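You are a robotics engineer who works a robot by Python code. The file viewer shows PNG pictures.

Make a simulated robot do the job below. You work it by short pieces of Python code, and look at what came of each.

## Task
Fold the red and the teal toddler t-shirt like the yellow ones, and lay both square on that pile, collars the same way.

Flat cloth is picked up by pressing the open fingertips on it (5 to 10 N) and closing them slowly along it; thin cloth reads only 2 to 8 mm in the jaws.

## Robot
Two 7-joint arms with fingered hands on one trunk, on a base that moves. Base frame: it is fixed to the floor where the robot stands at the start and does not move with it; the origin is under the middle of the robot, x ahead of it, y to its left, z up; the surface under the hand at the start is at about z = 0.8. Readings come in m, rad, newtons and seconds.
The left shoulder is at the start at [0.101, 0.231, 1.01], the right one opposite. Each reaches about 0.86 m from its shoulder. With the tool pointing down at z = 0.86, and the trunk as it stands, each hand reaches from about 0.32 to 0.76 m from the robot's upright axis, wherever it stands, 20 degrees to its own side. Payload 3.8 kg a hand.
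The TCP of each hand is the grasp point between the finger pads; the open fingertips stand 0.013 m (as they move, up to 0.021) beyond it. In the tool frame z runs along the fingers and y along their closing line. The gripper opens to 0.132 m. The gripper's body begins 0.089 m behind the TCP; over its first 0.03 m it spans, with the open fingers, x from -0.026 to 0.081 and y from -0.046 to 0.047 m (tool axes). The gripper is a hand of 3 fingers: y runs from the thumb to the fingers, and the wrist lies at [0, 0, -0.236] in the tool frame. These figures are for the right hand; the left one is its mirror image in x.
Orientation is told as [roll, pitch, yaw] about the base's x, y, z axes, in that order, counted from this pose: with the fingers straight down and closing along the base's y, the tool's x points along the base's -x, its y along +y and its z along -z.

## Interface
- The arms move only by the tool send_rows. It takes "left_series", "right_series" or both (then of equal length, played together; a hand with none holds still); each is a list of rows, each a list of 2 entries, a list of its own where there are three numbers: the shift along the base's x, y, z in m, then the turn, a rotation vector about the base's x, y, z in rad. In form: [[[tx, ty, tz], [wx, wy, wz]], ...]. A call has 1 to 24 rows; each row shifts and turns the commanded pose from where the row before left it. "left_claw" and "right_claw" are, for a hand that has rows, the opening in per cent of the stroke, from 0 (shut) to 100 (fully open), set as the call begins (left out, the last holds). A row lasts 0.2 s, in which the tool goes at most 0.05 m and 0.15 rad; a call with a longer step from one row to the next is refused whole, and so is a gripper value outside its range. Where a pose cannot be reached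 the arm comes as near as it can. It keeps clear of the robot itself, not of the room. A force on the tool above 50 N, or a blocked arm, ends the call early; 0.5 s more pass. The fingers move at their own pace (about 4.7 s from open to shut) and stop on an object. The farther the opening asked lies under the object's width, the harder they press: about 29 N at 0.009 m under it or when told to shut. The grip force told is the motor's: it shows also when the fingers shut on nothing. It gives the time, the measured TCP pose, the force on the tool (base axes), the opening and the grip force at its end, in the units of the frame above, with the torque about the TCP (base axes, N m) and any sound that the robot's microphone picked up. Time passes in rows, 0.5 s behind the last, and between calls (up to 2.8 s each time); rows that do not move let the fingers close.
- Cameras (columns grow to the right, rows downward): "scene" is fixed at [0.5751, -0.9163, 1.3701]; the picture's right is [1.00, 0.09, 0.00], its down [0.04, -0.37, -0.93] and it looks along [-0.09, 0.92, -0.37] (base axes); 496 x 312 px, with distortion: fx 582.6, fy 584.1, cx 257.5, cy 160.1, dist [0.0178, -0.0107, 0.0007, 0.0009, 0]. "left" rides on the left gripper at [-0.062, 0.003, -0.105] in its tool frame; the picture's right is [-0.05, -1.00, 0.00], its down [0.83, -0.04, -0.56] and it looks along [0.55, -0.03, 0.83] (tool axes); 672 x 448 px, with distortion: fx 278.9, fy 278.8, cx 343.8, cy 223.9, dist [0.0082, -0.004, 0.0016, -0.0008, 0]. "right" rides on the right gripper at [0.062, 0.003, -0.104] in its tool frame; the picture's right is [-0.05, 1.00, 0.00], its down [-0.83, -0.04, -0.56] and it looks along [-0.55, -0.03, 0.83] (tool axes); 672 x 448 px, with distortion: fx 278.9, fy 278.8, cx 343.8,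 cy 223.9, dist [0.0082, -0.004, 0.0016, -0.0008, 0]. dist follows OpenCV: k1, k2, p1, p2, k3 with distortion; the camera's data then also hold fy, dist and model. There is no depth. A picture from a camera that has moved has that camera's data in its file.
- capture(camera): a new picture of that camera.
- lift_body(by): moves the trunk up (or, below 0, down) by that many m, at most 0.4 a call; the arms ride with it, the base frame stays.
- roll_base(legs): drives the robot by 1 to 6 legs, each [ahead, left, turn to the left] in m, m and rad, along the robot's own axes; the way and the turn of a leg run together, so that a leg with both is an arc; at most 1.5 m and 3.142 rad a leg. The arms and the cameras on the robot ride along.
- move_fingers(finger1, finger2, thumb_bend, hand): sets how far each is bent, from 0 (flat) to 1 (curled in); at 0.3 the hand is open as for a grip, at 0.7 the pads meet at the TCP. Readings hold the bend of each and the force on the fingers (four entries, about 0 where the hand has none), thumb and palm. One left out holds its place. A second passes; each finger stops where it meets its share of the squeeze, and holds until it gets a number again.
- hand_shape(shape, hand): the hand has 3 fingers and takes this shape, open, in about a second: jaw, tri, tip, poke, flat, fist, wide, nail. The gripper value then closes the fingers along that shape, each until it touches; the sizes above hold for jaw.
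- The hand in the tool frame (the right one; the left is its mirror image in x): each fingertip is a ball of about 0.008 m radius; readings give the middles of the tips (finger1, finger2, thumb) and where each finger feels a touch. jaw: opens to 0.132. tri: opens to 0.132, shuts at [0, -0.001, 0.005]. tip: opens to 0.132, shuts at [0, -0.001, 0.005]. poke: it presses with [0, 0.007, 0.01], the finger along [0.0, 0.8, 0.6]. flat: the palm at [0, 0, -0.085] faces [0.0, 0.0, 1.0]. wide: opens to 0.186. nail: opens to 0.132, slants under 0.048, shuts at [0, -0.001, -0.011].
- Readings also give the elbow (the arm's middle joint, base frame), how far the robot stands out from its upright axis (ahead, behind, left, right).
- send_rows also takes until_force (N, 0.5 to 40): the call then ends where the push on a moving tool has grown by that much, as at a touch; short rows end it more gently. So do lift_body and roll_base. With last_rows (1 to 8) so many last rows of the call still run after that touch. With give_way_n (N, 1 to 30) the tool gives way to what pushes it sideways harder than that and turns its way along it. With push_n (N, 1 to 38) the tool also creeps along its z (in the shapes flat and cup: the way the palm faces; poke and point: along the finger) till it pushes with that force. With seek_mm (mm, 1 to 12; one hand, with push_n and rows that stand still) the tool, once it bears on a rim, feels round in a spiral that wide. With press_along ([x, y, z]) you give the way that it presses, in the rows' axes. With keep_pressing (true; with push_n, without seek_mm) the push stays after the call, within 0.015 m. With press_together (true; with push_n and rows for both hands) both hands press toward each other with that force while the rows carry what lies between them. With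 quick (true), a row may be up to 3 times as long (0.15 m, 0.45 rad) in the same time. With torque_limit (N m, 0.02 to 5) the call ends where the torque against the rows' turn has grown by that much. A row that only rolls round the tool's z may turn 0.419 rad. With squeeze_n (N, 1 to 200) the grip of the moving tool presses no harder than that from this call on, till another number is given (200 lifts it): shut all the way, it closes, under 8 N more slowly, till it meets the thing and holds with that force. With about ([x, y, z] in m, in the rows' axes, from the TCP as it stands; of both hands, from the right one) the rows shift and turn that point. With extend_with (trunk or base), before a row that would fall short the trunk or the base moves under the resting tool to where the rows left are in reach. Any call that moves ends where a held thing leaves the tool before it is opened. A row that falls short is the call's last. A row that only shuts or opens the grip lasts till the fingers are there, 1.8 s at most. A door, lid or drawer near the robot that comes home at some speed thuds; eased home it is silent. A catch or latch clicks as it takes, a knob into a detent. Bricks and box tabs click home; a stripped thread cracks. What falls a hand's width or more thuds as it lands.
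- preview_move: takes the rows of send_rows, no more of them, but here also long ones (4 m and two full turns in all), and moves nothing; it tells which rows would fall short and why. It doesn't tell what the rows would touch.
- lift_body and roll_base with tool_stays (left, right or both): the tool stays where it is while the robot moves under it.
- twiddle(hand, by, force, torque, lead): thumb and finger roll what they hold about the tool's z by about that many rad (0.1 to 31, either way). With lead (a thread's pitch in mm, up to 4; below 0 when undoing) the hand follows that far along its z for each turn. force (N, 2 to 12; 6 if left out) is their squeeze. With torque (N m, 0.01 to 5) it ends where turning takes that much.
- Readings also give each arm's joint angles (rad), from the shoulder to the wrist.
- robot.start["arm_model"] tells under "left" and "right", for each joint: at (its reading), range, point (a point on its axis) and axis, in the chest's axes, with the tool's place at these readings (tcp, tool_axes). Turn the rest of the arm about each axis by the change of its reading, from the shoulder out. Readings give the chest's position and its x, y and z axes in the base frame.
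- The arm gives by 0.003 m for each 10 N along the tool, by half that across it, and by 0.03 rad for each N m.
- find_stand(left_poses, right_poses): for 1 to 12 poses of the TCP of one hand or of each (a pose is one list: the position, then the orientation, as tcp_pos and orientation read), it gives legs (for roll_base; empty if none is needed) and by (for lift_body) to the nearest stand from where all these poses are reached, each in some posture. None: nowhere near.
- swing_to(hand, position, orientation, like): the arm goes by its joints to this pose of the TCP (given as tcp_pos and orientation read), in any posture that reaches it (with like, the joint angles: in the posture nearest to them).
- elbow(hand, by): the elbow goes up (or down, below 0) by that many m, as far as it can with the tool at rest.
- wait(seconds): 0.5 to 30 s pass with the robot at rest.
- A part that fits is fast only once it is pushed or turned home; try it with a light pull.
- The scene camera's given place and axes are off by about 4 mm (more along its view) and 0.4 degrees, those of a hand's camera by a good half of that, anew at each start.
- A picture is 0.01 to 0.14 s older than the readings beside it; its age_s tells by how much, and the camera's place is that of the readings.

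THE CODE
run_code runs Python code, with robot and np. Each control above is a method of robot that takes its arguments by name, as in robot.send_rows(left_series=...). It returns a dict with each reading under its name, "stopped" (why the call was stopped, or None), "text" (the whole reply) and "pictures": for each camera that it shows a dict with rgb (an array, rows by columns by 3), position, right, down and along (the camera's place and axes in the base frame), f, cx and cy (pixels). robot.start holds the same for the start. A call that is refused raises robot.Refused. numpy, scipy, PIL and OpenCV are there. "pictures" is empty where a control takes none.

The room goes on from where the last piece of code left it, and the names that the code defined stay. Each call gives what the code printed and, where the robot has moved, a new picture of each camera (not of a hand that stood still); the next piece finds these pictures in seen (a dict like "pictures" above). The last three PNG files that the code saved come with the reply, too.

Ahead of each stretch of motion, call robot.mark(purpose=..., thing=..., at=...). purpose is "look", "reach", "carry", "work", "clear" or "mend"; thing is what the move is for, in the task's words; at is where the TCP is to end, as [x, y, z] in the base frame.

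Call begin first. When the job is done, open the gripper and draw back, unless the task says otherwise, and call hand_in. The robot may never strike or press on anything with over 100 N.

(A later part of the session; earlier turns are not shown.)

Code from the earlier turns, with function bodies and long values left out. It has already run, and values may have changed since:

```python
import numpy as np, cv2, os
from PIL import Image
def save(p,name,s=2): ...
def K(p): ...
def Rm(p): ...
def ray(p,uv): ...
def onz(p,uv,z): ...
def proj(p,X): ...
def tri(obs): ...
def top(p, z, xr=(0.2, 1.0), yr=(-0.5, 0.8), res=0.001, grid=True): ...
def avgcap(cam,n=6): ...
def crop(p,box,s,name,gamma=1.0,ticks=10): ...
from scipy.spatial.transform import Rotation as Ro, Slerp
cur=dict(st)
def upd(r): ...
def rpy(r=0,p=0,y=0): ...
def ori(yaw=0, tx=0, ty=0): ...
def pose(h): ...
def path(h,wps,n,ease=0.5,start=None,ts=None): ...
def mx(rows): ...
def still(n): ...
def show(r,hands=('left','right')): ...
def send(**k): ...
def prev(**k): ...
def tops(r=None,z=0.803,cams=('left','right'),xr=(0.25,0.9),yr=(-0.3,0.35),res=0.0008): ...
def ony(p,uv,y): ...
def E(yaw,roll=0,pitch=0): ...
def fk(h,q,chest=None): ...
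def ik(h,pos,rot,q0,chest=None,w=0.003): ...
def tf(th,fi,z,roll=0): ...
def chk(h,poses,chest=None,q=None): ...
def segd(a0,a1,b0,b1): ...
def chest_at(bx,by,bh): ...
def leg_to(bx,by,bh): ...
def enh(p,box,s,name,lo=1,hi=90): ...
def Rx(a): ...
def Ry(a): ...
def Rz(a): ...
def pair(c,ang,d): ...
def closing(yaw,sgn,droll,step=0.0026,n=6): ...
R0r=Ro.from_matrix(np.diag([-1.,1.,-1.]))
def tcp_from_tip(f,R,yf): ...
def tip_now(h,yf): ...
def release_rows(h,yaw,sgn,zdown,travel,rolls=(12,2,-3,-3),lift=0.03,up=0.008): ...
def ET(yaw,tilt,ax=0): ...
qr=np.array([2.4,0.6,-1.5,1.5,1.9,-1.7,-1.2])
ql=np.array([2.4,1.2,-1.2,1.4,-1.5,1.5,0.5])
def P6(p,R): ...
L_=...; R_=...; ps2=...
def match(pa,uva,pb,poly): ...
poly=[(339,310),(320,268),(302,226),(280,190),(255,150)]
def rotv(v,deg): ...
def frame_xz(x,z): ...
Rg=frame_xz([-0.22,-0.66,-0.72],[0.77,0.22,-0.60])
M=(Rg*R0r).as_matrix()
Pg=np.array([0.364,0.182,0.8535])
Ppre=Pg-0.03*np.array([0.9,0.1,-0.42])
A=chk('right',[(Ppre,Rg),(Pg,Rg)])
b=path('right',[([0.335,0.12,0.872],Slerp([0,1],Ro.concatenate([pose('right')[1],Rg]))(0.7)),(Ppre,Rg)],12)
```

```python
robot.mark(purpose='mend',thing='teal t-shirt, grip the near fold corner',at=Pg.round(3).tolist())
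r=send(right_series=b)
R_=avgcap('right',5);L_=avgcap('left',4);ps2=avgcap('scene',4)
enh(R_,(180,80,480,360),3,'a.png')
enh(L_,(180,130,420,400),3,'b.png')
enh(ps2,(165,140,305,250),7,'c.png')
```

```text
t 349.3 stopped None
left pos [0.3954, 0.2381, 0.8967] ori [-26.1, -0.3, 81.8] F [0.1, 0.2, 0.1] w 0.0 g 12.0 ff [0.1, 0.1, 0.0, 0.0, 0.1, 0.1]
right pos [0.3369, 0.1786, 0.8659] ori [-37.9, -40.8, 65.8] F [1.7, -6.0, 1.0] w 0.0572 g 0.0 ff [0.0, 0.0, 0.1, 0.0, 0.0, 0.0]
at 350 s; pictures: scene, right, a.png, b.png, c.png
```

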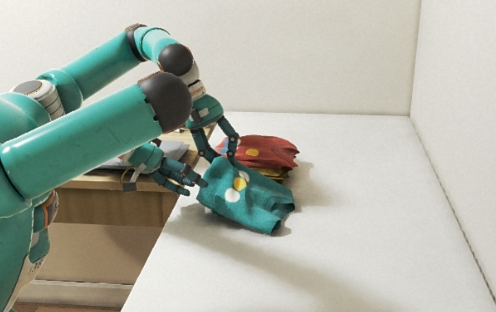

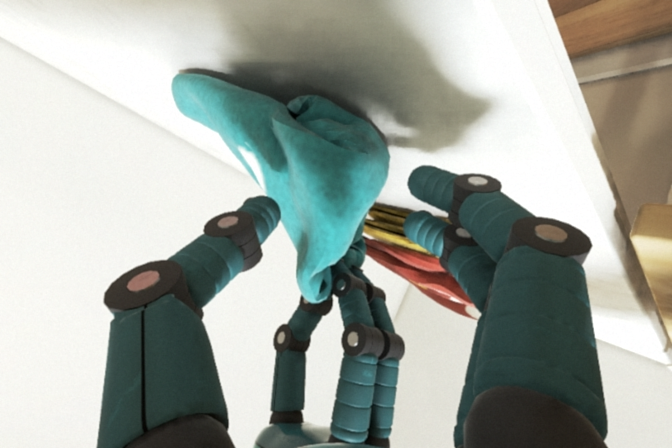

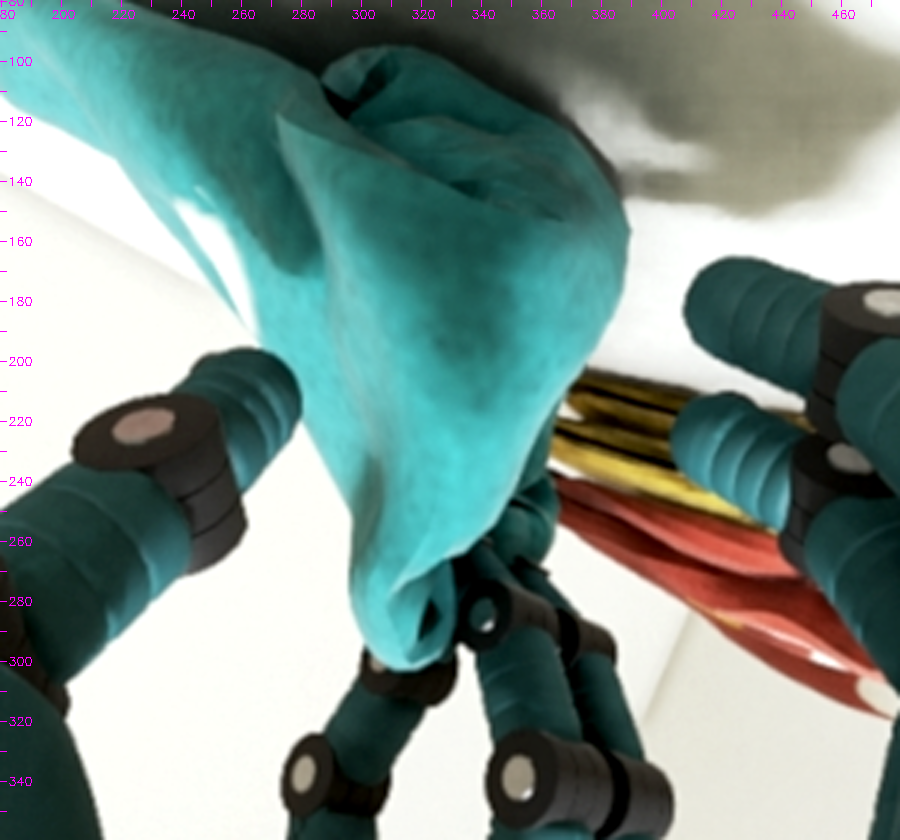

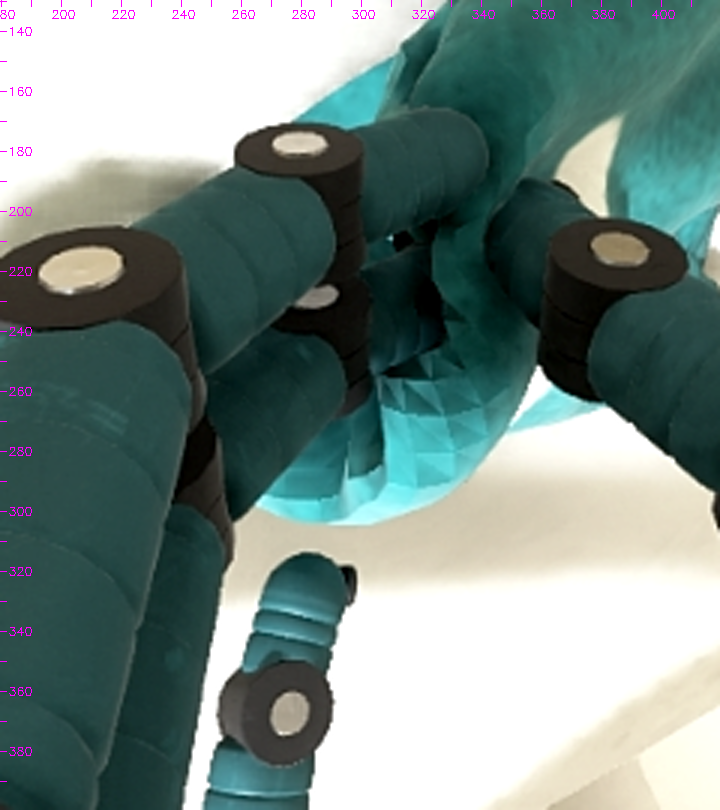

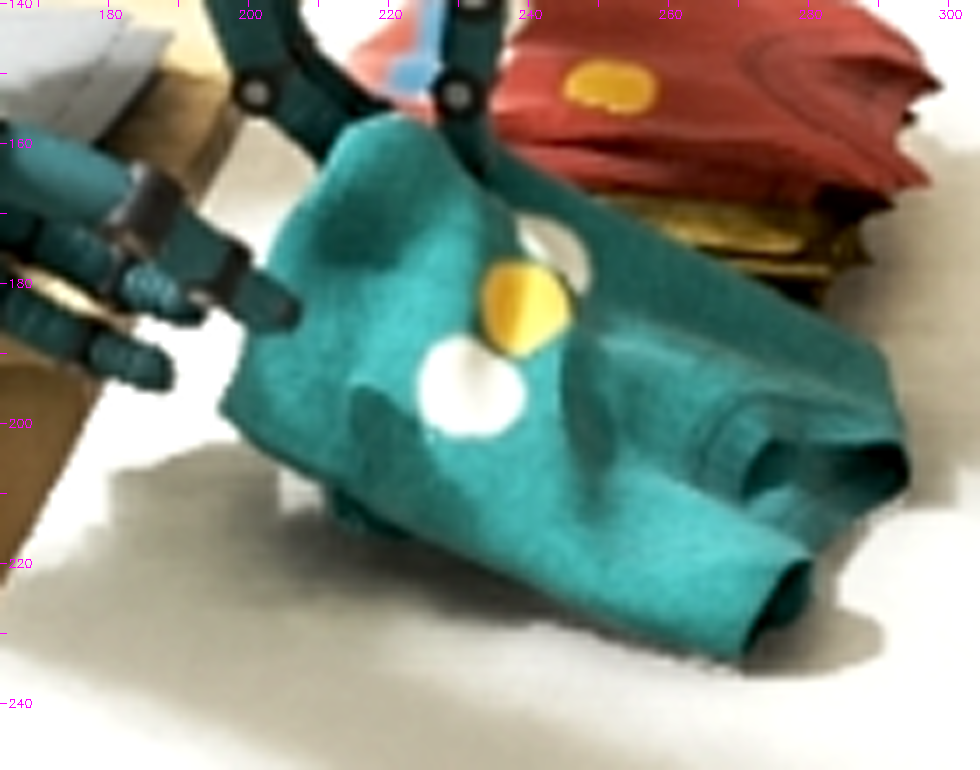

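```python
C,e=tri([(ps2,(196,198)),(R_,(272,118))]);print(C.round(4),e)
poly=[(272,118),(285,160),(292,195),(303,235)]
for uv in ((199,189),(201,182)):
    s,X,q=match(ps2,uv,R_,poly);print(uv,round(s,1),X.round(3),q.round(0))
p_,Rr_=pose('right');M=(Rr_*R0r).as_matrix()
print('corner in tool',(M.T@(C-p_)).round(4),'apex',(M.T@(X-p_)).round(4))
print('side dir in tool',(M.T@np.array([0.866,-0.47,-0.155])).round(2))
print(M.T@(Pg-p_))
```

```text
[0.3484 0.1384 0.8524] [array([-0.5,  1.8]), array([-0.5,  9.9])]
(199, 189) 0.3 [0.352 0.158 0.868] [290. 185.]
(201, 182) 0.1 [0.355 0.169 0.878] [298. 218.]
corner in tool [ 0.033  -0.0278  0.0082] apex [-0.0073 -0.0223  0.0043]
side dir in tool [ 0.16 -0.73  0.66]
[-0.00266387 -0.00694059  0.02905963]
at 350 s; pictures: none, as the robot has not moved
```

```python
for X in ([0.342,0.171,0.8416],[0.347,0.183,0.861],[0.352,0.193,0.877],[0.3484,0.1384,0.8524],[0.345,0.155,0.847],[0.37,0.19,0.803],[0.42,0.159,0.858],[0.504,0.083,0.813],Pg):
    X=np.array(X);print(X,proj(R_,X)[0].round(0),proj(ps2,X)[0].round(0),proj(L_,X)[0].round(0),(M.T@(X-p_)).round(3))
print(R_['position'],L_['position'])
```

```text
[0.342  0.171  0.8416] [350. 150.] [196. 198.] [241. 280.] [0.02  0.003 0.017]
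[0.347 0.183 0.861] [345. 200.] [199. 187.] [249. 284.] [-0.003 -0.     0.012]
[0.352 0.193 0.877] [340. 236.] [202. 178.] [259. 288.] [-0.022 -0.004  0.008]
[0.3484 0.1384 0.8524] [271. 128.] [196. 200.] [266. 317.] [ 0.033 -0.028  0.008]
[0.345 0.155 0.847] [314. 140.] [196. 199.] [254. 299.] [ 0.026 -0.012  0.012]
[0.37  0.19  0.803] [375. 115.] [211. 211.] [262. 215.] [0.023 0.019 0.066]
[0.42  0.159 0.858] [259. 170.] [232. 194.] [357. 264.] [-0.007 -0.056  0.065]
[0.504 0.083 0.813] [166.  68.] [270. 234.] [408. 260.] [ 0.049 -0.134  0.14 ]
[0.364  0.182  0.8535] [332. 184.] [207. 191.] [274. 267.] [-0.003 -0.007  0.029]
[0.2351 0.1147 0.8876] [0.3578 0.3058 0.989 ]
at 350 s; pictures: none, as the robot has not moved
```

```python
Pg=p_+M@np.array([0.006,-0.019,0.022]);print(Pg)
mid=p_+M@np.array([0.004,-0.016,0.008])
b=path('right',[(mid,None),(Pg,None)],4,ease=0.2)
r=send(right_series=b)
r=send(right_series=still(11),right_claw=0,squeeze_n=12);print(r['right_fingertips'])
R_=avgcap('right',4);ps2=avgcap('scene',4)
enh(R_,(200,60,480,340),3,'a.png')
enh(ps2,(165,140,305,250),7,'c.png')
```

```text
[0.36255904 0.16615946 0.85766309]
t 350.8 stopped None
left pos [0.3954, 0.2383, 0.8966] ori [-26.1, -0.3, 81.8] F [0.2, 0.2, 0.1] w 0.0 g 12.0 ff [0.0, 0.0, 0.1, 0.0, 0.0, 0.1]
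right pos [0.3629, 0.1657, 0.8576] ori [-37.9, -40.7, 65.9] F [1.5, -6.0, 1.0] w 0.0572 g 0.1 ff [0.1, 0.1, 0.0, 0.0, 0.0, 0.0]
t 355.8 stopped None
left pos [0.3953, 0.2382, 0.8967] ori [-26.1, -0.3, 81.8] F [0.1, 0.2, 0.0] w 0.0 g 12.4 ff [0.1, 0.0, 0.1, 0.0, 0.1, 0.1]
right pos [0.3624, 0.1659, 0.8579] ori [-37.9, -40.8, 66.0] F [1.7, -5.9, 1.1] w 0.0 g 11.8 ff [0.1, 0.0, 0.0, 0.0, 0.1, 0.0]
[[0.0126, 0.0103, 0.0066], [-0.0125, 0.0082, 0.0062], [0.0004, -0.0071, 0.0056]]
at 356 s; pictures: scene, right, a.png, c.png
```

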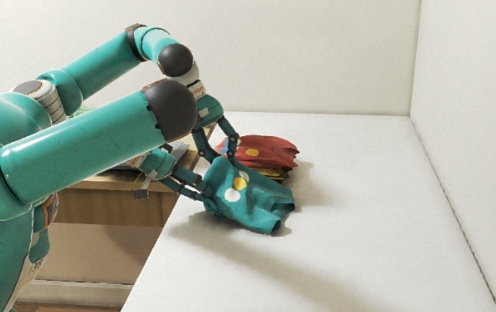

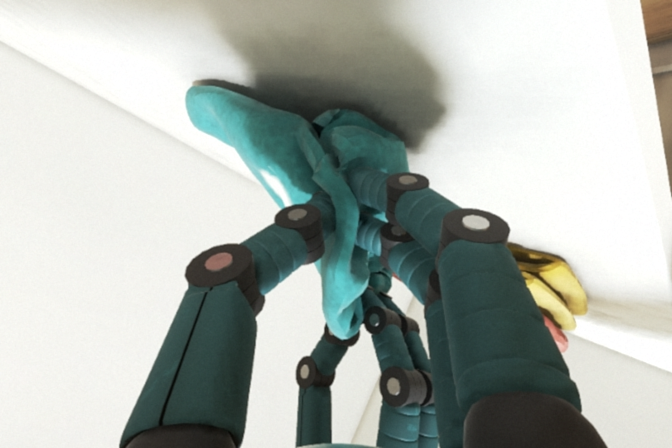

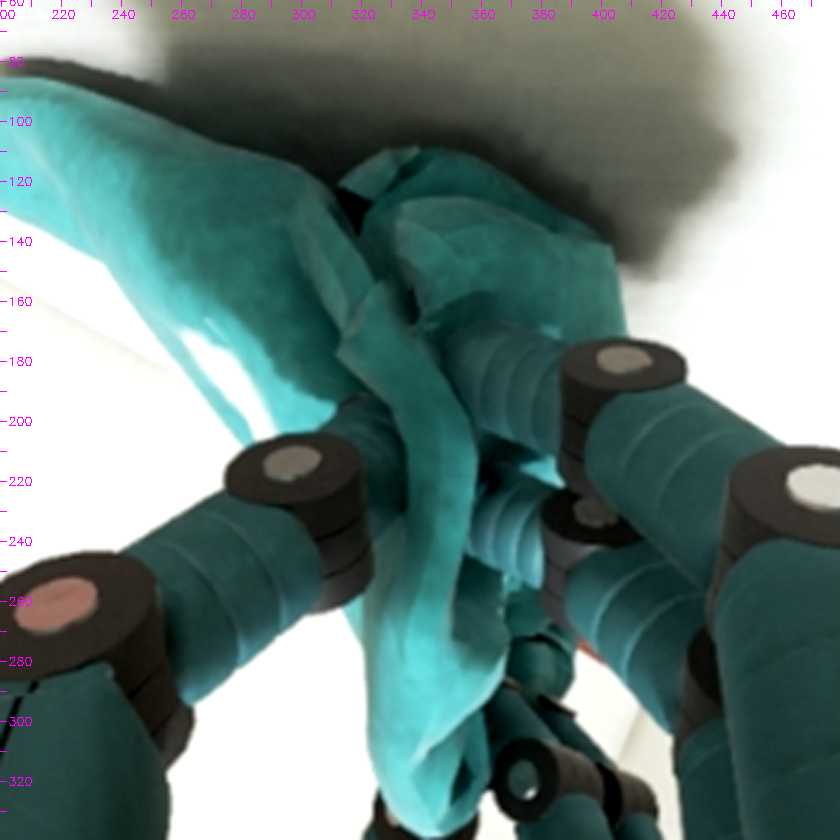

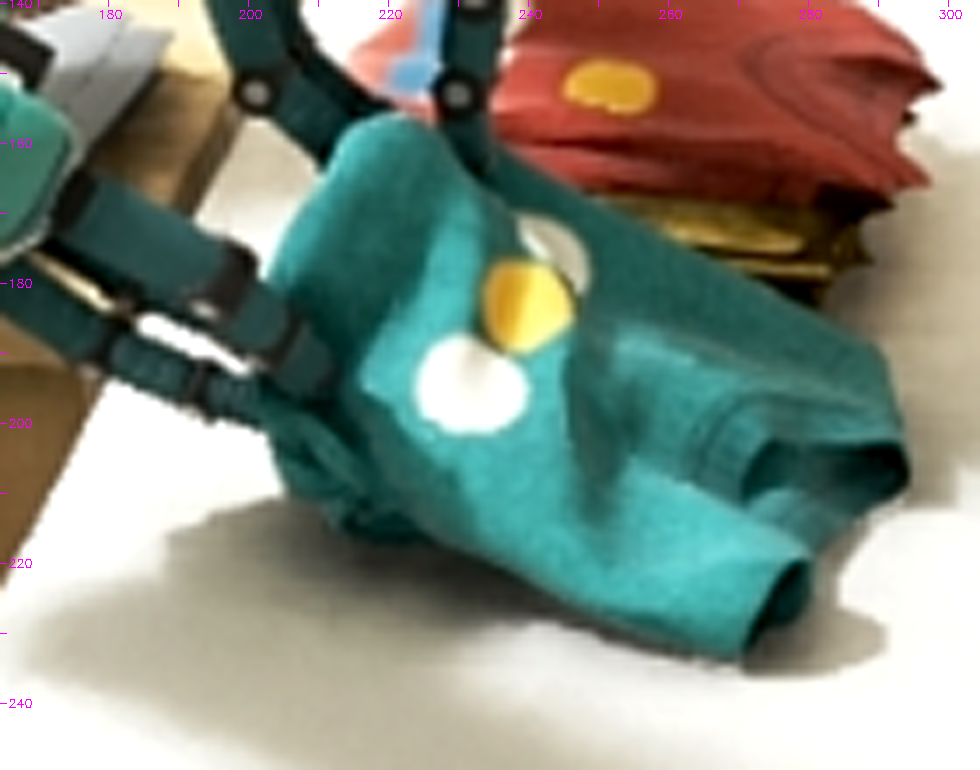

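```python
def EB(yaw,tilt,bank,ax=None):
    ax=yaw-90 if ax is None else ax
    return rotv([np.cos(np.radians(ax)),np.sin(np.radians(ax)),0],bank)*ET(yaw,tilt,ax)
lw=[([0.405,0.232,0.925],EB(84,27,-2)),([0.44,0.226,0.98],EB(86,24,-4)),([0.47,0.225,1.05],EB(86,20,-4))]
rw=[([0.385,0.134,0.905],EB(80,32,24)),([0.43,0.118,0.98],EB(86,26,10)),([0.462,0.115,1.052],EB(86,20,6))]
A=chk('left',lw);B=chk('right',rw)
print([np.linalg.norm(x[5]-y[5]).round(3) for x,y in zip(A,B)],[np.linalg.norm(np.array(x[0])-y[0]).round(3) for x,y in zip(lw,rw)])
ts=[0.33,0.66,1]
a=path('left',lw,20,ts=ts);b=path('right',rw,20,ts=ts)
print(mx(a),mx(b));p=prev(left_series=a,right_series=b)
if 'every row' in p['text']:
    robot.mark(purpose='carry',thing='teal t-shirt to the pile',at=[0.47,0.225,1.05])
    r=send(left_series=a,right_series=b);print(r['left_fingertips'],r['right_fingertips'])
    R_=avgcap('right',4);L_=avgcap('left',4);ps2=avgcap('scene',4)
    enh(ps2,(200,70,340,230),6,'c.png')
```

```text
left [0.405 0.232 0.925] q [ 2.32  1.39 -1.29  2.17 -1.55  1.37  1.06] err 0.0000 sw 0.342 elbow [0.15 0.51 1.1 ]
left [0.44  0.226 0.98 ] q [ 2.4   1.27 -1.26  1.9  -1.43  1.48  0.95] err 0.0000 sw 0.409 elbow [0.17 0.48 1.12]
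left [0.47  0.225 1.05 ] q [ 2.52  1.12 -1.25  1.54 -1.34  1.66  0.78] err 0.0000 sw 0.486 elbow [0.2  0.44 1.15]
right [0.385 0.134 0.905] q [ 2.52  0.77 -1.47  2.17  1.26 -1.48 -0.65] err 0.0001 sw 0.344 elbow [ 0.37 -0.19  1.14]
right [0.43  0.118 0.98 ] q [ 2.57  0.81 -1.34  1.81  1.59 -1.59 -1.27] err 0.0000 sw 0.430 elbow [ 0.36 -0.21  1.16]
right [0.462 0.115 1.052] q [ 2.64  0.75 -1.3   1.43  1.72 -1.75 -1.58] err 0.0000 sw 0.508 elbow [ 0.35 -0.18  1.18]
[np.float64(0.189), np.float64(0.161), np.float64(0.149)] [np.float64(0.102), np.float64(0.108), np.float64(0.11)]
(np.float64(0.0142), np.float64(0.014)) (np.float64(0.0187), np.float64(0.076))
every row is in reach
left fingertips at the last pose, as now bent (base frame): [[0.467, 0.237, 1.042], [0.465, 0.213, 1.043], [0.48, 0.224, 1.048]]
right fingertips at the last pose, as now bent (base frame): [[0.454, 0.105, 1.041], [0.458, 0.129, 1.045], [0.471, 0.115, 1.049]]
t 360.4 stopped None
left pos [0.4702, 0.2248, 1.0495] ori [-20.2, 4.3, 86.0] F [0.1, -0.4, -0.2] w 0.0 g 11.8 ff [0.0, 0.1, 0.0, 0.0, 0.0, 0.0]
right pos [0.462, 0.116, 1.0522] ori [-20.0, -6.2, 85.7] F [0.7, -1.5, 0.4] w 0.0 g 12.0 ff [0.0, 0.0, 0.0, 0.0, 0.1, 0.1]
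[[-0.0118, 0.0062, 0.0054], [0.0124, 0.0063, 0.0063], [0.0003, -0.0079, 0.0056]] [[0.0126, 0.0103, 0.0066], [-0.0125, 0.0082, 0.0062], [0.0004, -0.0062, 0.0057]]
at 361 s; pictures: scene, right, left, c.png
```

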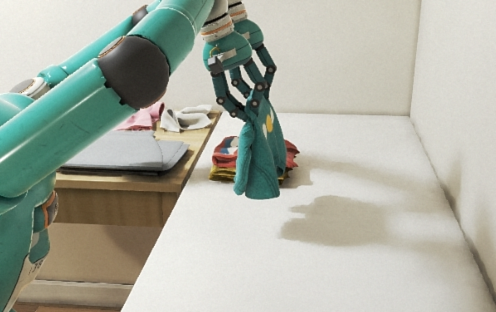

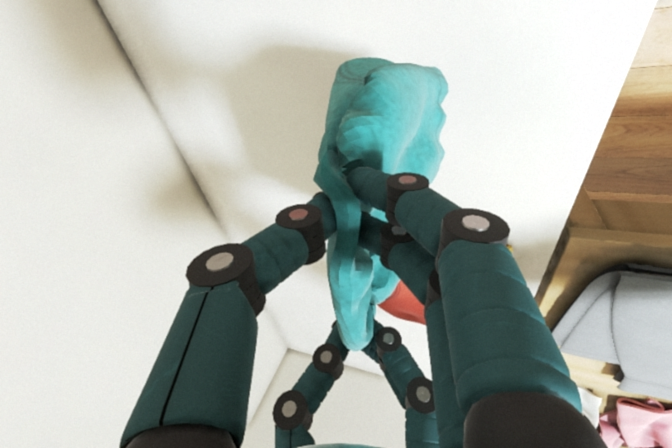

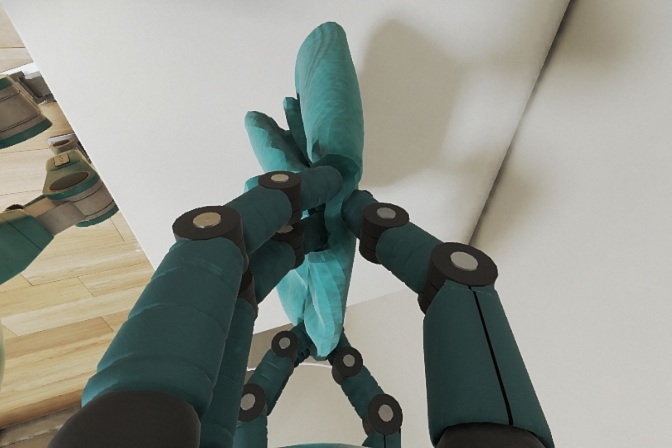

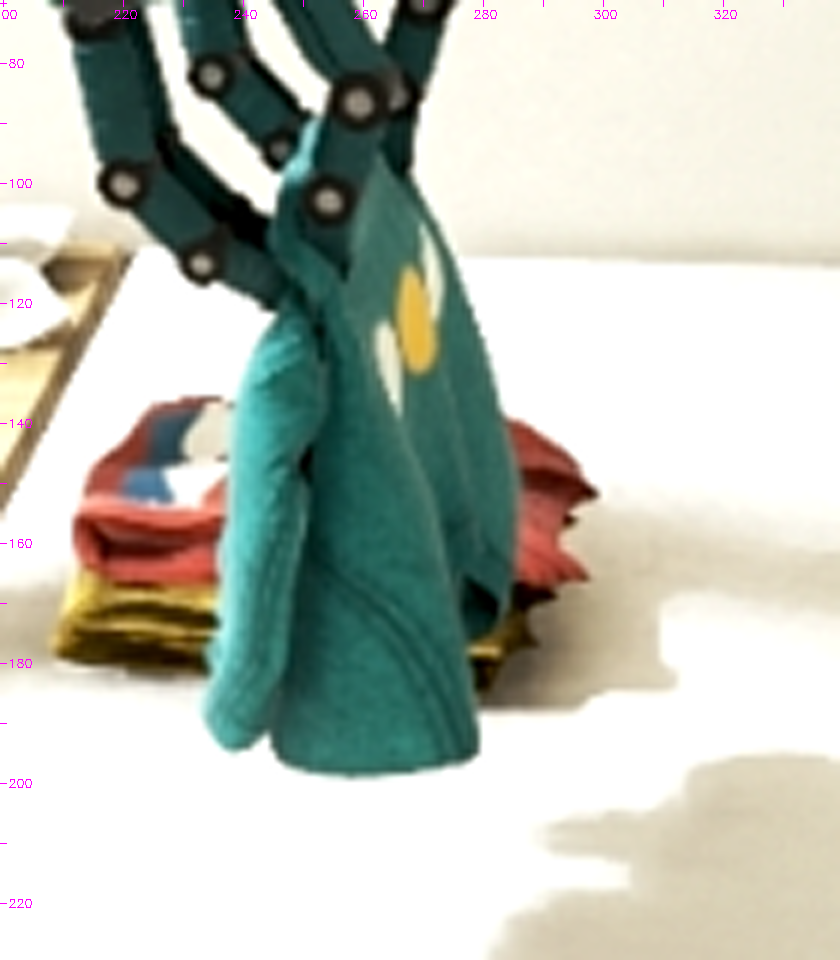

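```python
R_=avgcap('right',5);L_=avgcap('left',5)
enh(L_,(220,10,400,380),3,'a.png');enh(R_,(290,40,470,380),3,'b.png')
for nm,p,uv in (('far shoulder',L_,(330,23)),('cuff?',L_,(290,98)),('far hem',L_,(248,112)),('near shoulder',R_,(360,59)),('near hem',R_,(440,70)),('near hem2',R_,(443,150))):
    print(nm,[onz(p,uv,z).round(3) for z in (0.875,0.92)])
print(L_['position'],R_['position'])
print(ony(ps2,(238,194),0.09).round(3),ony(ps2,(260,198),0.085).round(3))
```

```text
far shoulder [array([0.522, 0.28 , 0.875]), array([0.508, 0.283, 0.92 ])]
cuff? [array([0.484, 0.226, 0.875]), array([0.476, 0.238, 0.92 ])]
far hem [array([0.445, 0.217, 0.875]), array([0.444, 0.231, 0.92 ])]
near shoulder [array([0.506, 0.086, 0.875]), array([0.491, 0.079, 0.92 ])]
near hem [array([0.438, 0.101, 0.875]), array([0.435, 0.092, 0.92 ])]
near hem2 [array([0.432, 0.171, 0.875]), array([0.43, 0.15, 0.92])]
[0.4377 0.2961 1.1411] [0.418  0.0465 1.1427]
[0.442 0.09  0.892] [0.485 0.085 0.888]
at 361 s; pictures: a.png, b.png
```

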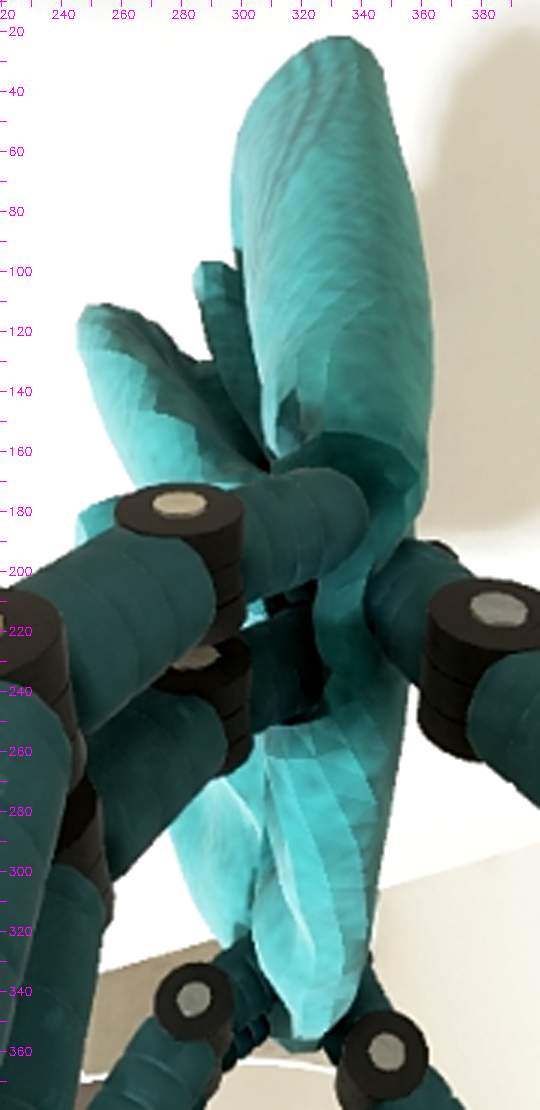

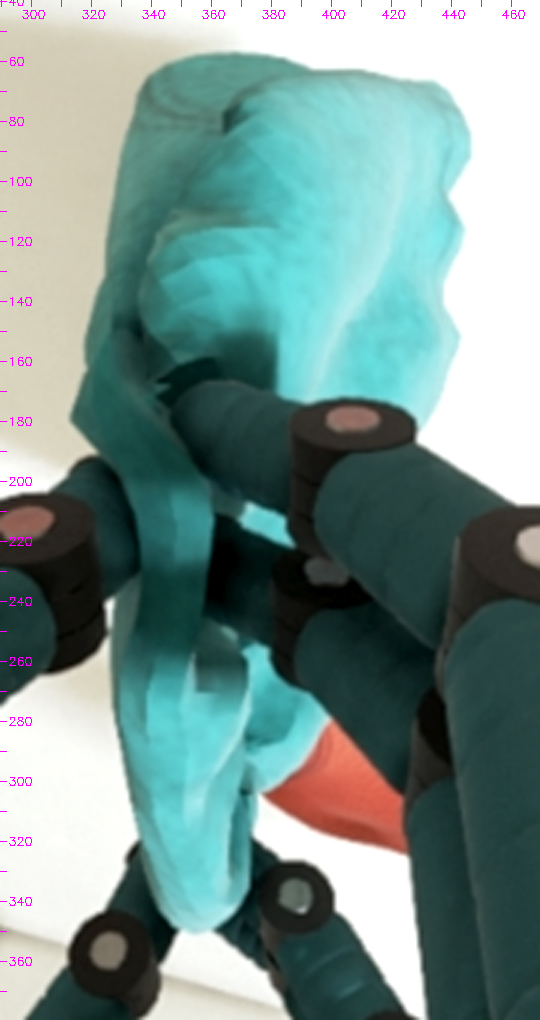

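```python
def pair(mid,ax,tilt,sep=0.113,bl=-4,br=6):
    v=np.array([-np.sin(np.radians(ax)),np.cos(np.radians(ax)),0])*sep/2; mid=np.array(mid,float)
    return (mid+v,EB(90+ax,tilt,bl)),(mid-v+[0,0,0.003],EB(90+ax,tilt,br))
Lw,Rw=pair([0.485,0.15,1.088],-14,30)
ch=chest_at(-0.025,0.045,0.52)
seq=[pair(m,-6.5,t) for m,t in (([0.55,0.392,1.075],40),([0.548,0.392,1.045],42),([0.445,0.402,1.003],40),([0.364,0.41,0.888],38),([0.342,0.412,0.915],34))]
chk('left',[s[0] for s in seq],ch,q=ql);chk('right',[s[1] for s in seq],ch,q=qr)
a=path('left',[Lw],6);b=path('right',[Rw],6)
print(mx(a),mx(b));p=prev(left_series=a,right_series=b)
if 'every row' in p['text']:
    robot.mark(purpose='carry',thing='teal t-shirt to the pile',at=[0.45,0.42,1.088])
    r=send(left_series=a,right_series=b)
    leg=leg_to(-0.025,0.045,0.52);print(leg)
    r=upd(robot.roll_base(legs=[leg]));show(r);print(r['robot x, y, heading'],r['left_fingertips'],r['right_fingertips'])
    ps2=avgcap('scene',4)
    crop(ps2,(170,30,340,200),5,'c.png',0.8)
```

```text
left [0.556 0.448 1.075] q [ 2.4   0.94 -1.13  1.15 -1.46  1.33  0.21] err 0.0000 sw 0.553 elbow [0.15 0.53 1.12]
left [0.554 0.448 1.045] q [ 2.33  1.   -1.13  1.29 -1.5   1.24  0.27] err 0.0000 sw 0.531 elbow [0.13 0.55 1.1 ]
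left [0.451 0.458 1.003] q [ 2.22  1.32 -1.11  1.76 -1.46  1.2   0.42] err 0.0000 sw 0.440 elbow [0.04 0.6  1.09]
left [0.37  0.466 0.888] q [ 2.    1.59 -1.19  2.14 -1.57  0.96  0.51] err 0.0000 sw 0.349 elbow [-0.04  0.62  1.06]
left [0.348 0.468 0.915] q [ 2.06  1.62 -1.15  2.13 -1.44  1.09  0.45] err 0.0000 sw 0.353 elbow [-0.05  0.62  1.07]
right [0.544 0.336 1.078] q [ 2.78  0.62 -1.63  1.18  1.51 -1.72 -1.43] err 0.0000 sw 0.548 elbow [0.39 0.04 1.2 ]
right [0.542 0.336 1.048] q [ 2.75  0.63 -1.65  1.3   1.47 -1.69 -1.34] err 0.0000 sw 0.530 elbow [0.4  0.04 1.19]
right [0.439 0.346 1.006] q [ 2.77  0.54 -1.61  1.5   1.56 -1.75 -1.04] err 0.0000 sw 0.494 elbow [0.38 0.06 1.2 ]
right [0.358 0.354 0.891] q [ 2.67  0.38 -1.63  1.67  1.55 -1.69 -0.69] err 0.0000 sw 0.461 elbow [0.37 0.11 1.16]
right [0.336 0.356 0.918] q [ 2.7   0.39 -1.56  1.64  1.63 -1.71 -0.73] err 0.0000 sw 0.467 elbow [0.37 0.11 1.17]
(np.float64(0.0108), np.float64(0.049)) (np.float64(0.0094), np.float64(0.053))
every row is in reach
left fingertips at the last pose, as now bent (base frame): [[0.499, 0.216, 1.08], [0.493, 0.193, 1.081], [0.508, 0.202, 1.087]]
right fingertips at the last pose, as now bent (base frame): [[0.464, 0.086, 1.079], [0.471, 0.108, 1.083], [0.479, 0.093, 1.089]]
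t 362.9 stopped None
left pos [0.4988, 0.2047, 1.0884] ori [-30.1, 4.1, 76.3] F [-0.2, -0.9, -0.1] w 0.0 g 12.3 ff [0.0, 0.0, 0.0, 0.0, 0.0, 0.1]
right pos [0.4715, 0.095, 1.0912] ori [-30.2, -5.7, 76.0] F [1.7, -2.3, 0.6] w 0.0 g 11.6 ff [0.0, 0.0, 0.1, 0.0, 0.1, 0.0]
[0.060796264354984524, 0.031520579690302065, 0.32]
t 364.7 stopped None
left pos [0.4536, 0.4203, 1.088] ori [-30.1, 4.1, 94.2] F [0.2, -0.6, -0.2] w 0.0 g 12.6 ff [0.0, 0.0, 0.0, 0.0, 0.0, 0.0]
right pos [0.4615, 0.3073, 1.0906] ori [-30.2, -5.7, 94.0] F [2.3, -2.0, 0.6] w 0.0 g 12.1 ff [0.1, 0.1, 0.0, 0.1, 0.1, 0.1]
[-0.0257, 0.0468, 0.512] [[-0.0118, 0.0062, 0.0054], [0.0123, 0.0059, 0.0052], [0.0001, -0.0088, 0.006]] [[0.0126, 0.0103, 0.0066], [-0.0125, 0.0082, 0.0062], [0.0004, -0.0062, 0.0057]]
at 365 s; pictures: scene, right, left, c.png
```

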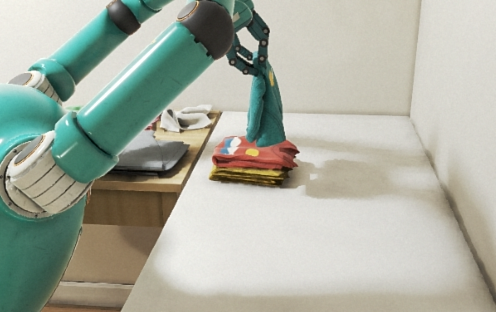

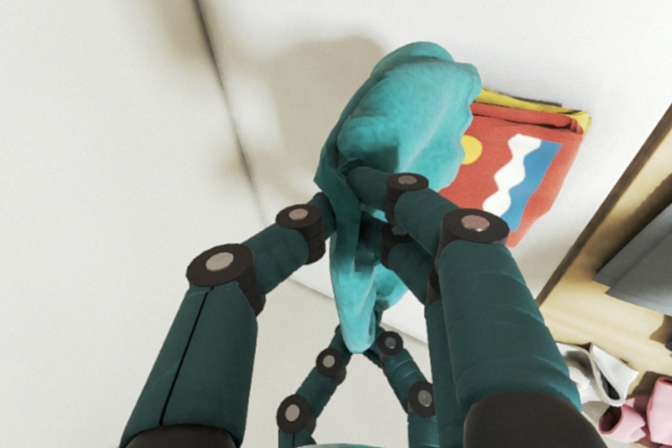

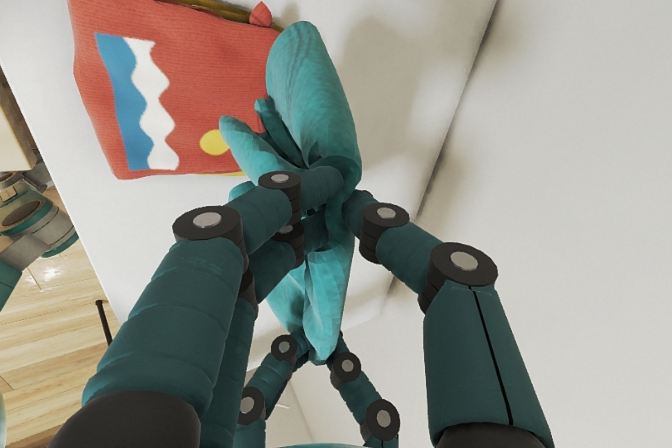

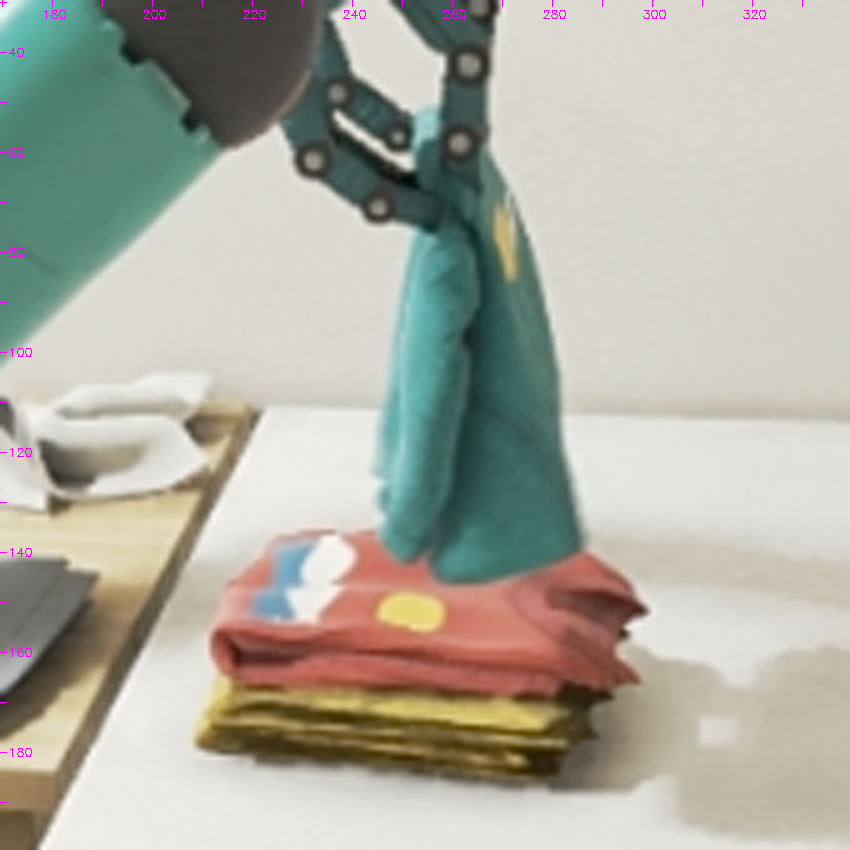

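```python
R_=avgcap('right',4);L_=avgcap('left',4)
Image.fromarray(top(L_,0.862,(0.28,0.62),(0.25,0.56),0.0004)).save('a.png')
Image.fromarray(top(R_,0.862,(0.28,0.62),(0.25,0.56),0.0004)).save('b.png')
print(ony(ps2,(251,142),0.29).round(3),ony(ps2,(260,146),0.28).round(3),ony(ps2,(285,140),0.28).round(3))
print('yellow fold near corner',tri([(ps2,(211,168)),(R_,(584,118))]))
print('red fold near corner',tri([(ps2,(212,156)),(R_,(581,133)),(L_,(117,178))]))
print('sun',tri([(ps2,(252,152)),(R_,(467,150)),(L_,(217,142))]))
for nm,p,uv in (('far shoulder',L_,(303,22)),('far hem',L_,(223,118)),('near shoulder',R_,(425,42)),('near hem',R_,(475,66))):
    print(nm,[onz(p,uv,z).round(3) for z in (0.92,0.95)])
```

```text
[0.446 0.29  0.925] [0.467 0.28  0.92 ] [0.522 0.28  0.936]
yellow fold near corner (array([0.34819029, 0.33636722, 0.83972805]), [array([0.8, 0.1]), array([2.7, 0.2])])
red fold near corner (array([0.35017732, 0.33914908, 0.86959177]), [array([ 0.5, -0.1]), array([ 3.6, -0.3]), array([ 1.4, -0.8])])
sun (array([0.43909522, 0.37109803, 0.8712783 ]), [array([-0.4, -0.4]), array([ 0.4, -1.4]), array([ 0.8, -1.2])])
far shoulder [array([0.504, 0.483, 0.92 ]), array([0.491, 0.483, 0.95 ])]
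far hem [array([0.438, 0.408, 0.92 ]), array([0.433, 0.417, 0.95 ])]
near shoulder [array([0.485, 0.27 , 0.92 ]), array([0.476, 0.266, 0.95 ])]
near hem [array([0.444, 0.284, 0.92 ]), array([0.44 , 0.278, 0.95 ])]
at 367 s; pictures: a.png, b.png
```

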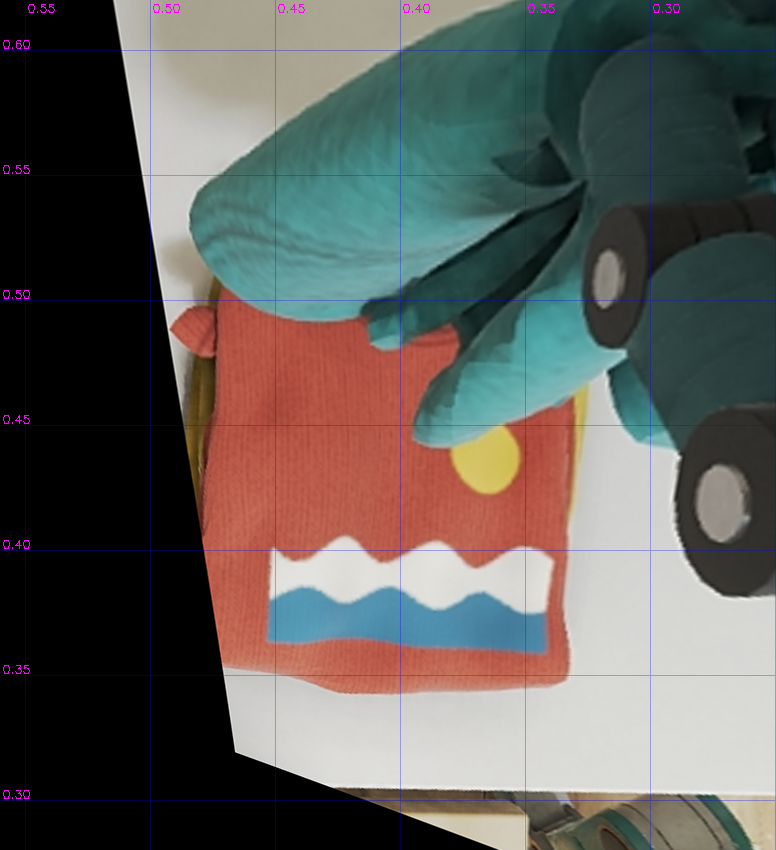

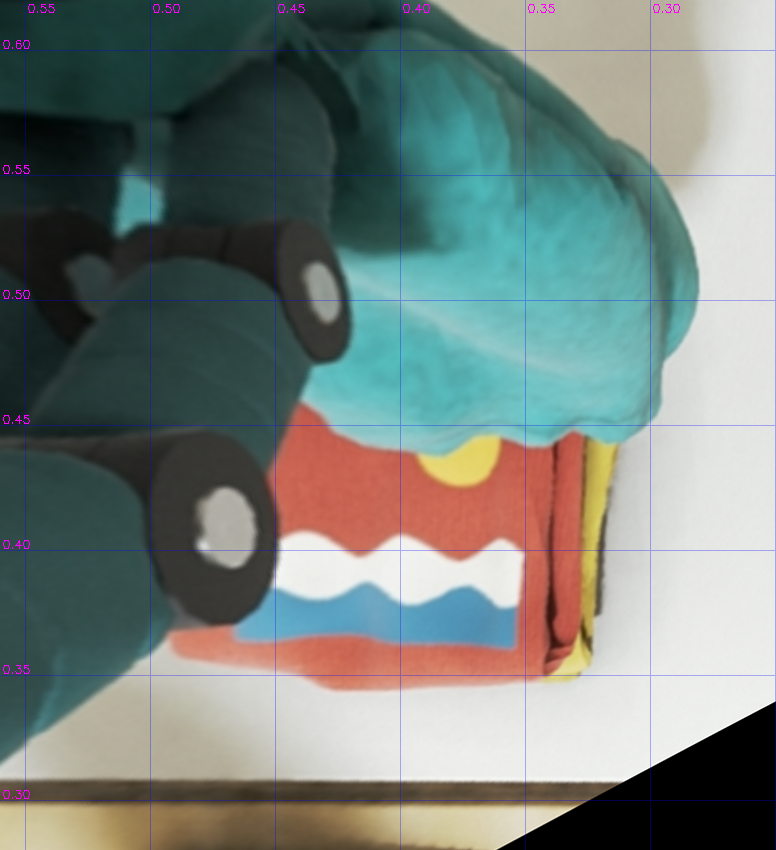

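```python
ch=chest_at(0.06,0.0,0.05)
W=[([0.56,0.17,1.06],-58,12),([0.505,0.25,0.99],-90,-6),([0.50,0.24,0.965],-90,-8),([0.50,0.145,0.95],-90,-16),([0.50,0.07,0.905],-90,-24),([0.50,0.018,0.83],-90,-30)]
seq=[pair(*w) for w in W]
A=chk('left',[s[0] for s in seq],ch);B=chk('right',[s[1] for s in seq],ch)
print([round(segd(x[3],x[5],y[3],y[5]),3) for x,y in zip(A,B)])
```

```text
left [0.608 0.2   1.06 ] q [ 2.45  1.15 -1.15  1.31 -1.16  1.9  -0.18] err 0.0001 sw 0.528 elbow [0.39 0.41 1.13]
left [0.562 0.25  0.99 ] q [ 2.43  1.23 -1.31  1.58 -1.2   2.   -0.68] err 0.0000 sw 0.480 elbow [0.38 0.43 1.13]
left [0.556 0.24  0.965] q [ 2.41  1.22 -1.32  1.65 -1.22  1.96 -0.62] err 0.0000 sw 0.465 elbow [0.39 0.43 1.12]
left [0.556 0.145 0.95 ] q [ 2.46  0.91 -1.39  1.57 -1.24  1.98 -0.42] err 0.0000 sw 0.481 elbow [0.43 0.34 1.13]
left [0.556 0.07  0.905] q [ 2.45  0.62 -1.47  1.42 -1.29  1.99 -0.33] err 0.0000 sw 0.508 elbow [0.46 0.25 1.11]
left [0.556 0.018 0.83 ] q [ 2.38  0.37 -1.56  1.25 -1.37  1.95 -0.3 ] err 0.0000 sw 0.538 elbow [0.46 0.18 1.07]
right [0.512 0.14  1.063] q [ 2.85  0.35 -1.42  1.04  1.99 -1.88 -0.75] err 0.0000 sw 0.568 elbow [ 0.4  -0.11  1.21]
right [0.448 0.25  0.993] q [ 2.8   0.21 -1.42  1.09  2.08 -1.56 -0.02] err 0.0000 sw 0.561 elbow [ 0.4  -0.07  1.18]
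right [0.444 0.24  0.968] q [ 2.76  0.28 -1.43  1.27  2.05 -1.46  0.06] err 0.0000 sw 0.534 elbow [ 0.41 -0.09  1.18]
right [0.444 0.145 0.953] q [ 2.66  0.68 -1.4   1.82  1.96 -1.27  0.2 ] err 0.0000 sw 0.429 elbow [ 0.45 -0.22  1.18]
right [0.444 0.07  0.908] q [ 2.51  0.99 -1.42  2.19  1.81 -1.07  0.23] err 0.0000 sw 0.339 elbow [ 0.45 -0.32  1.14]
right [0.444 0.018 0.833] q [ 2.29  1.2  -1.5   2.41  1.54 -0.88  0.23] err 0.0000 sw 0.279 elbow [ 0.44 -0.39  1.09]
[np.float64(0.147), np.float64(0.117), np.float64(0.121), np.float64(0.135), np.float64(0.139), np.float64(0.139)]
at 367 s; pictures: none, as the robot has not moved
```

```python
robot.mark(purpose='mend',thing='teal t-shirt, lay it face down to tighten the folds',at=[0.566,0.018,0.83])
leg=leg_to(0.06,0.0,0.05);print(leg)
r=upd(robot.roll_base(legs=[leg]));show(r);print(r['robot x, y, heading'])
W=[([0.575,0.16,1.06],-55,12),([0.515,0.245,0.992],-88,-6),([0.51,0.238,0.966],-90,-8),([0.51,0.145,0.952],-90,-15)]
seq=[pair(*w) for w in W]
ts=[0.3,0.6,0.7,1]
a=path('left',[s[0] for s in seq],24,ts=ts,ease=0.25);b=path('right',[s[1] for s in seq],24,ts=ts,ease=0.25)
print(mx(a),mx(b));p=prev(left_series=a,right_series=b)
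if 'every row' in p['text'] and max(mx(a)[1],mx(b)[1])<0.15:
    r=send(left_series=a,right_series=b);print(r['left_fingertips'],r['right_fingertips'])
    ps2=avgcap('scene',4)
    crop(ps2,(200,90,370,260),5,'c.png',0.8)
```

```text
[0.0699810287904377, -0.06934554954114754, -0.462]
t 368.8 stopped None
left pos [0.6558, 0.1194, 1.0882] ori [-30.1, 4.1, 67.7] F [-0.2, -0.8, -0.1] w 0.0 g 11.8 ff [0.0, 0.1, 0.1, 0.0, 0.1, 0.0]
right pos [0.6126, 0.0148, 1.0906] ori [-30.2, -5.7, 67.4] F [1.3, -2.7, 0.3] w 0.0 g 11.6 ff [0.0, 0.0, 0.1, 0.0, 0.0, 0.0]
[0.0571, -0.0037, 0.049]
(np.float64(0.0183), np.float64(0.107)) (np.float64(0.0293), np.float64(0.099))
every row is in reach
left fingertips at the last pose, as now bent (base frame): [[0.577, 0.153, 0.947], [0.553, 0.153, 0.949], [0.565, 0.139, 0.944]]
right fingertips at the last pose, as now bent (base frame): [[0.442, 0.157, 0.95], [0.466, 0.155, 0.953], [0.454, 0.141, 0.948]]
t 374.1 stopped None
left pos [0.5661, 0.1449, 0.9521] ori [15.1, 4.0, -0.1] F [-1.1, 0.3, 0.2] w 0.0 g 11.8 ff [0.0, 0.1, 0.0, 0.0, 0.0, 0.0]
right pos [0.4534, 0.145, 0.9552] ori [14.9, -6.3, -0.1] F [1.3, 0.1, -0.6] w 0.0 g 12.1 ff [0.0, 0.1, 0.0, 0.0, 0.0, 0.1]
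[[-0.0125, 0.007, 0.0056], [0.0114, 0.0059, 0.0065], [0.0003, -0.0078, 0.0053]] [[0.0121, 0.0087, 0.0076], [-0.0125, 0.0082, 0.0062], [-0.0002, -0.0059, 0.005]]
at 374 s; pictures: scene, right, left, c.png
```

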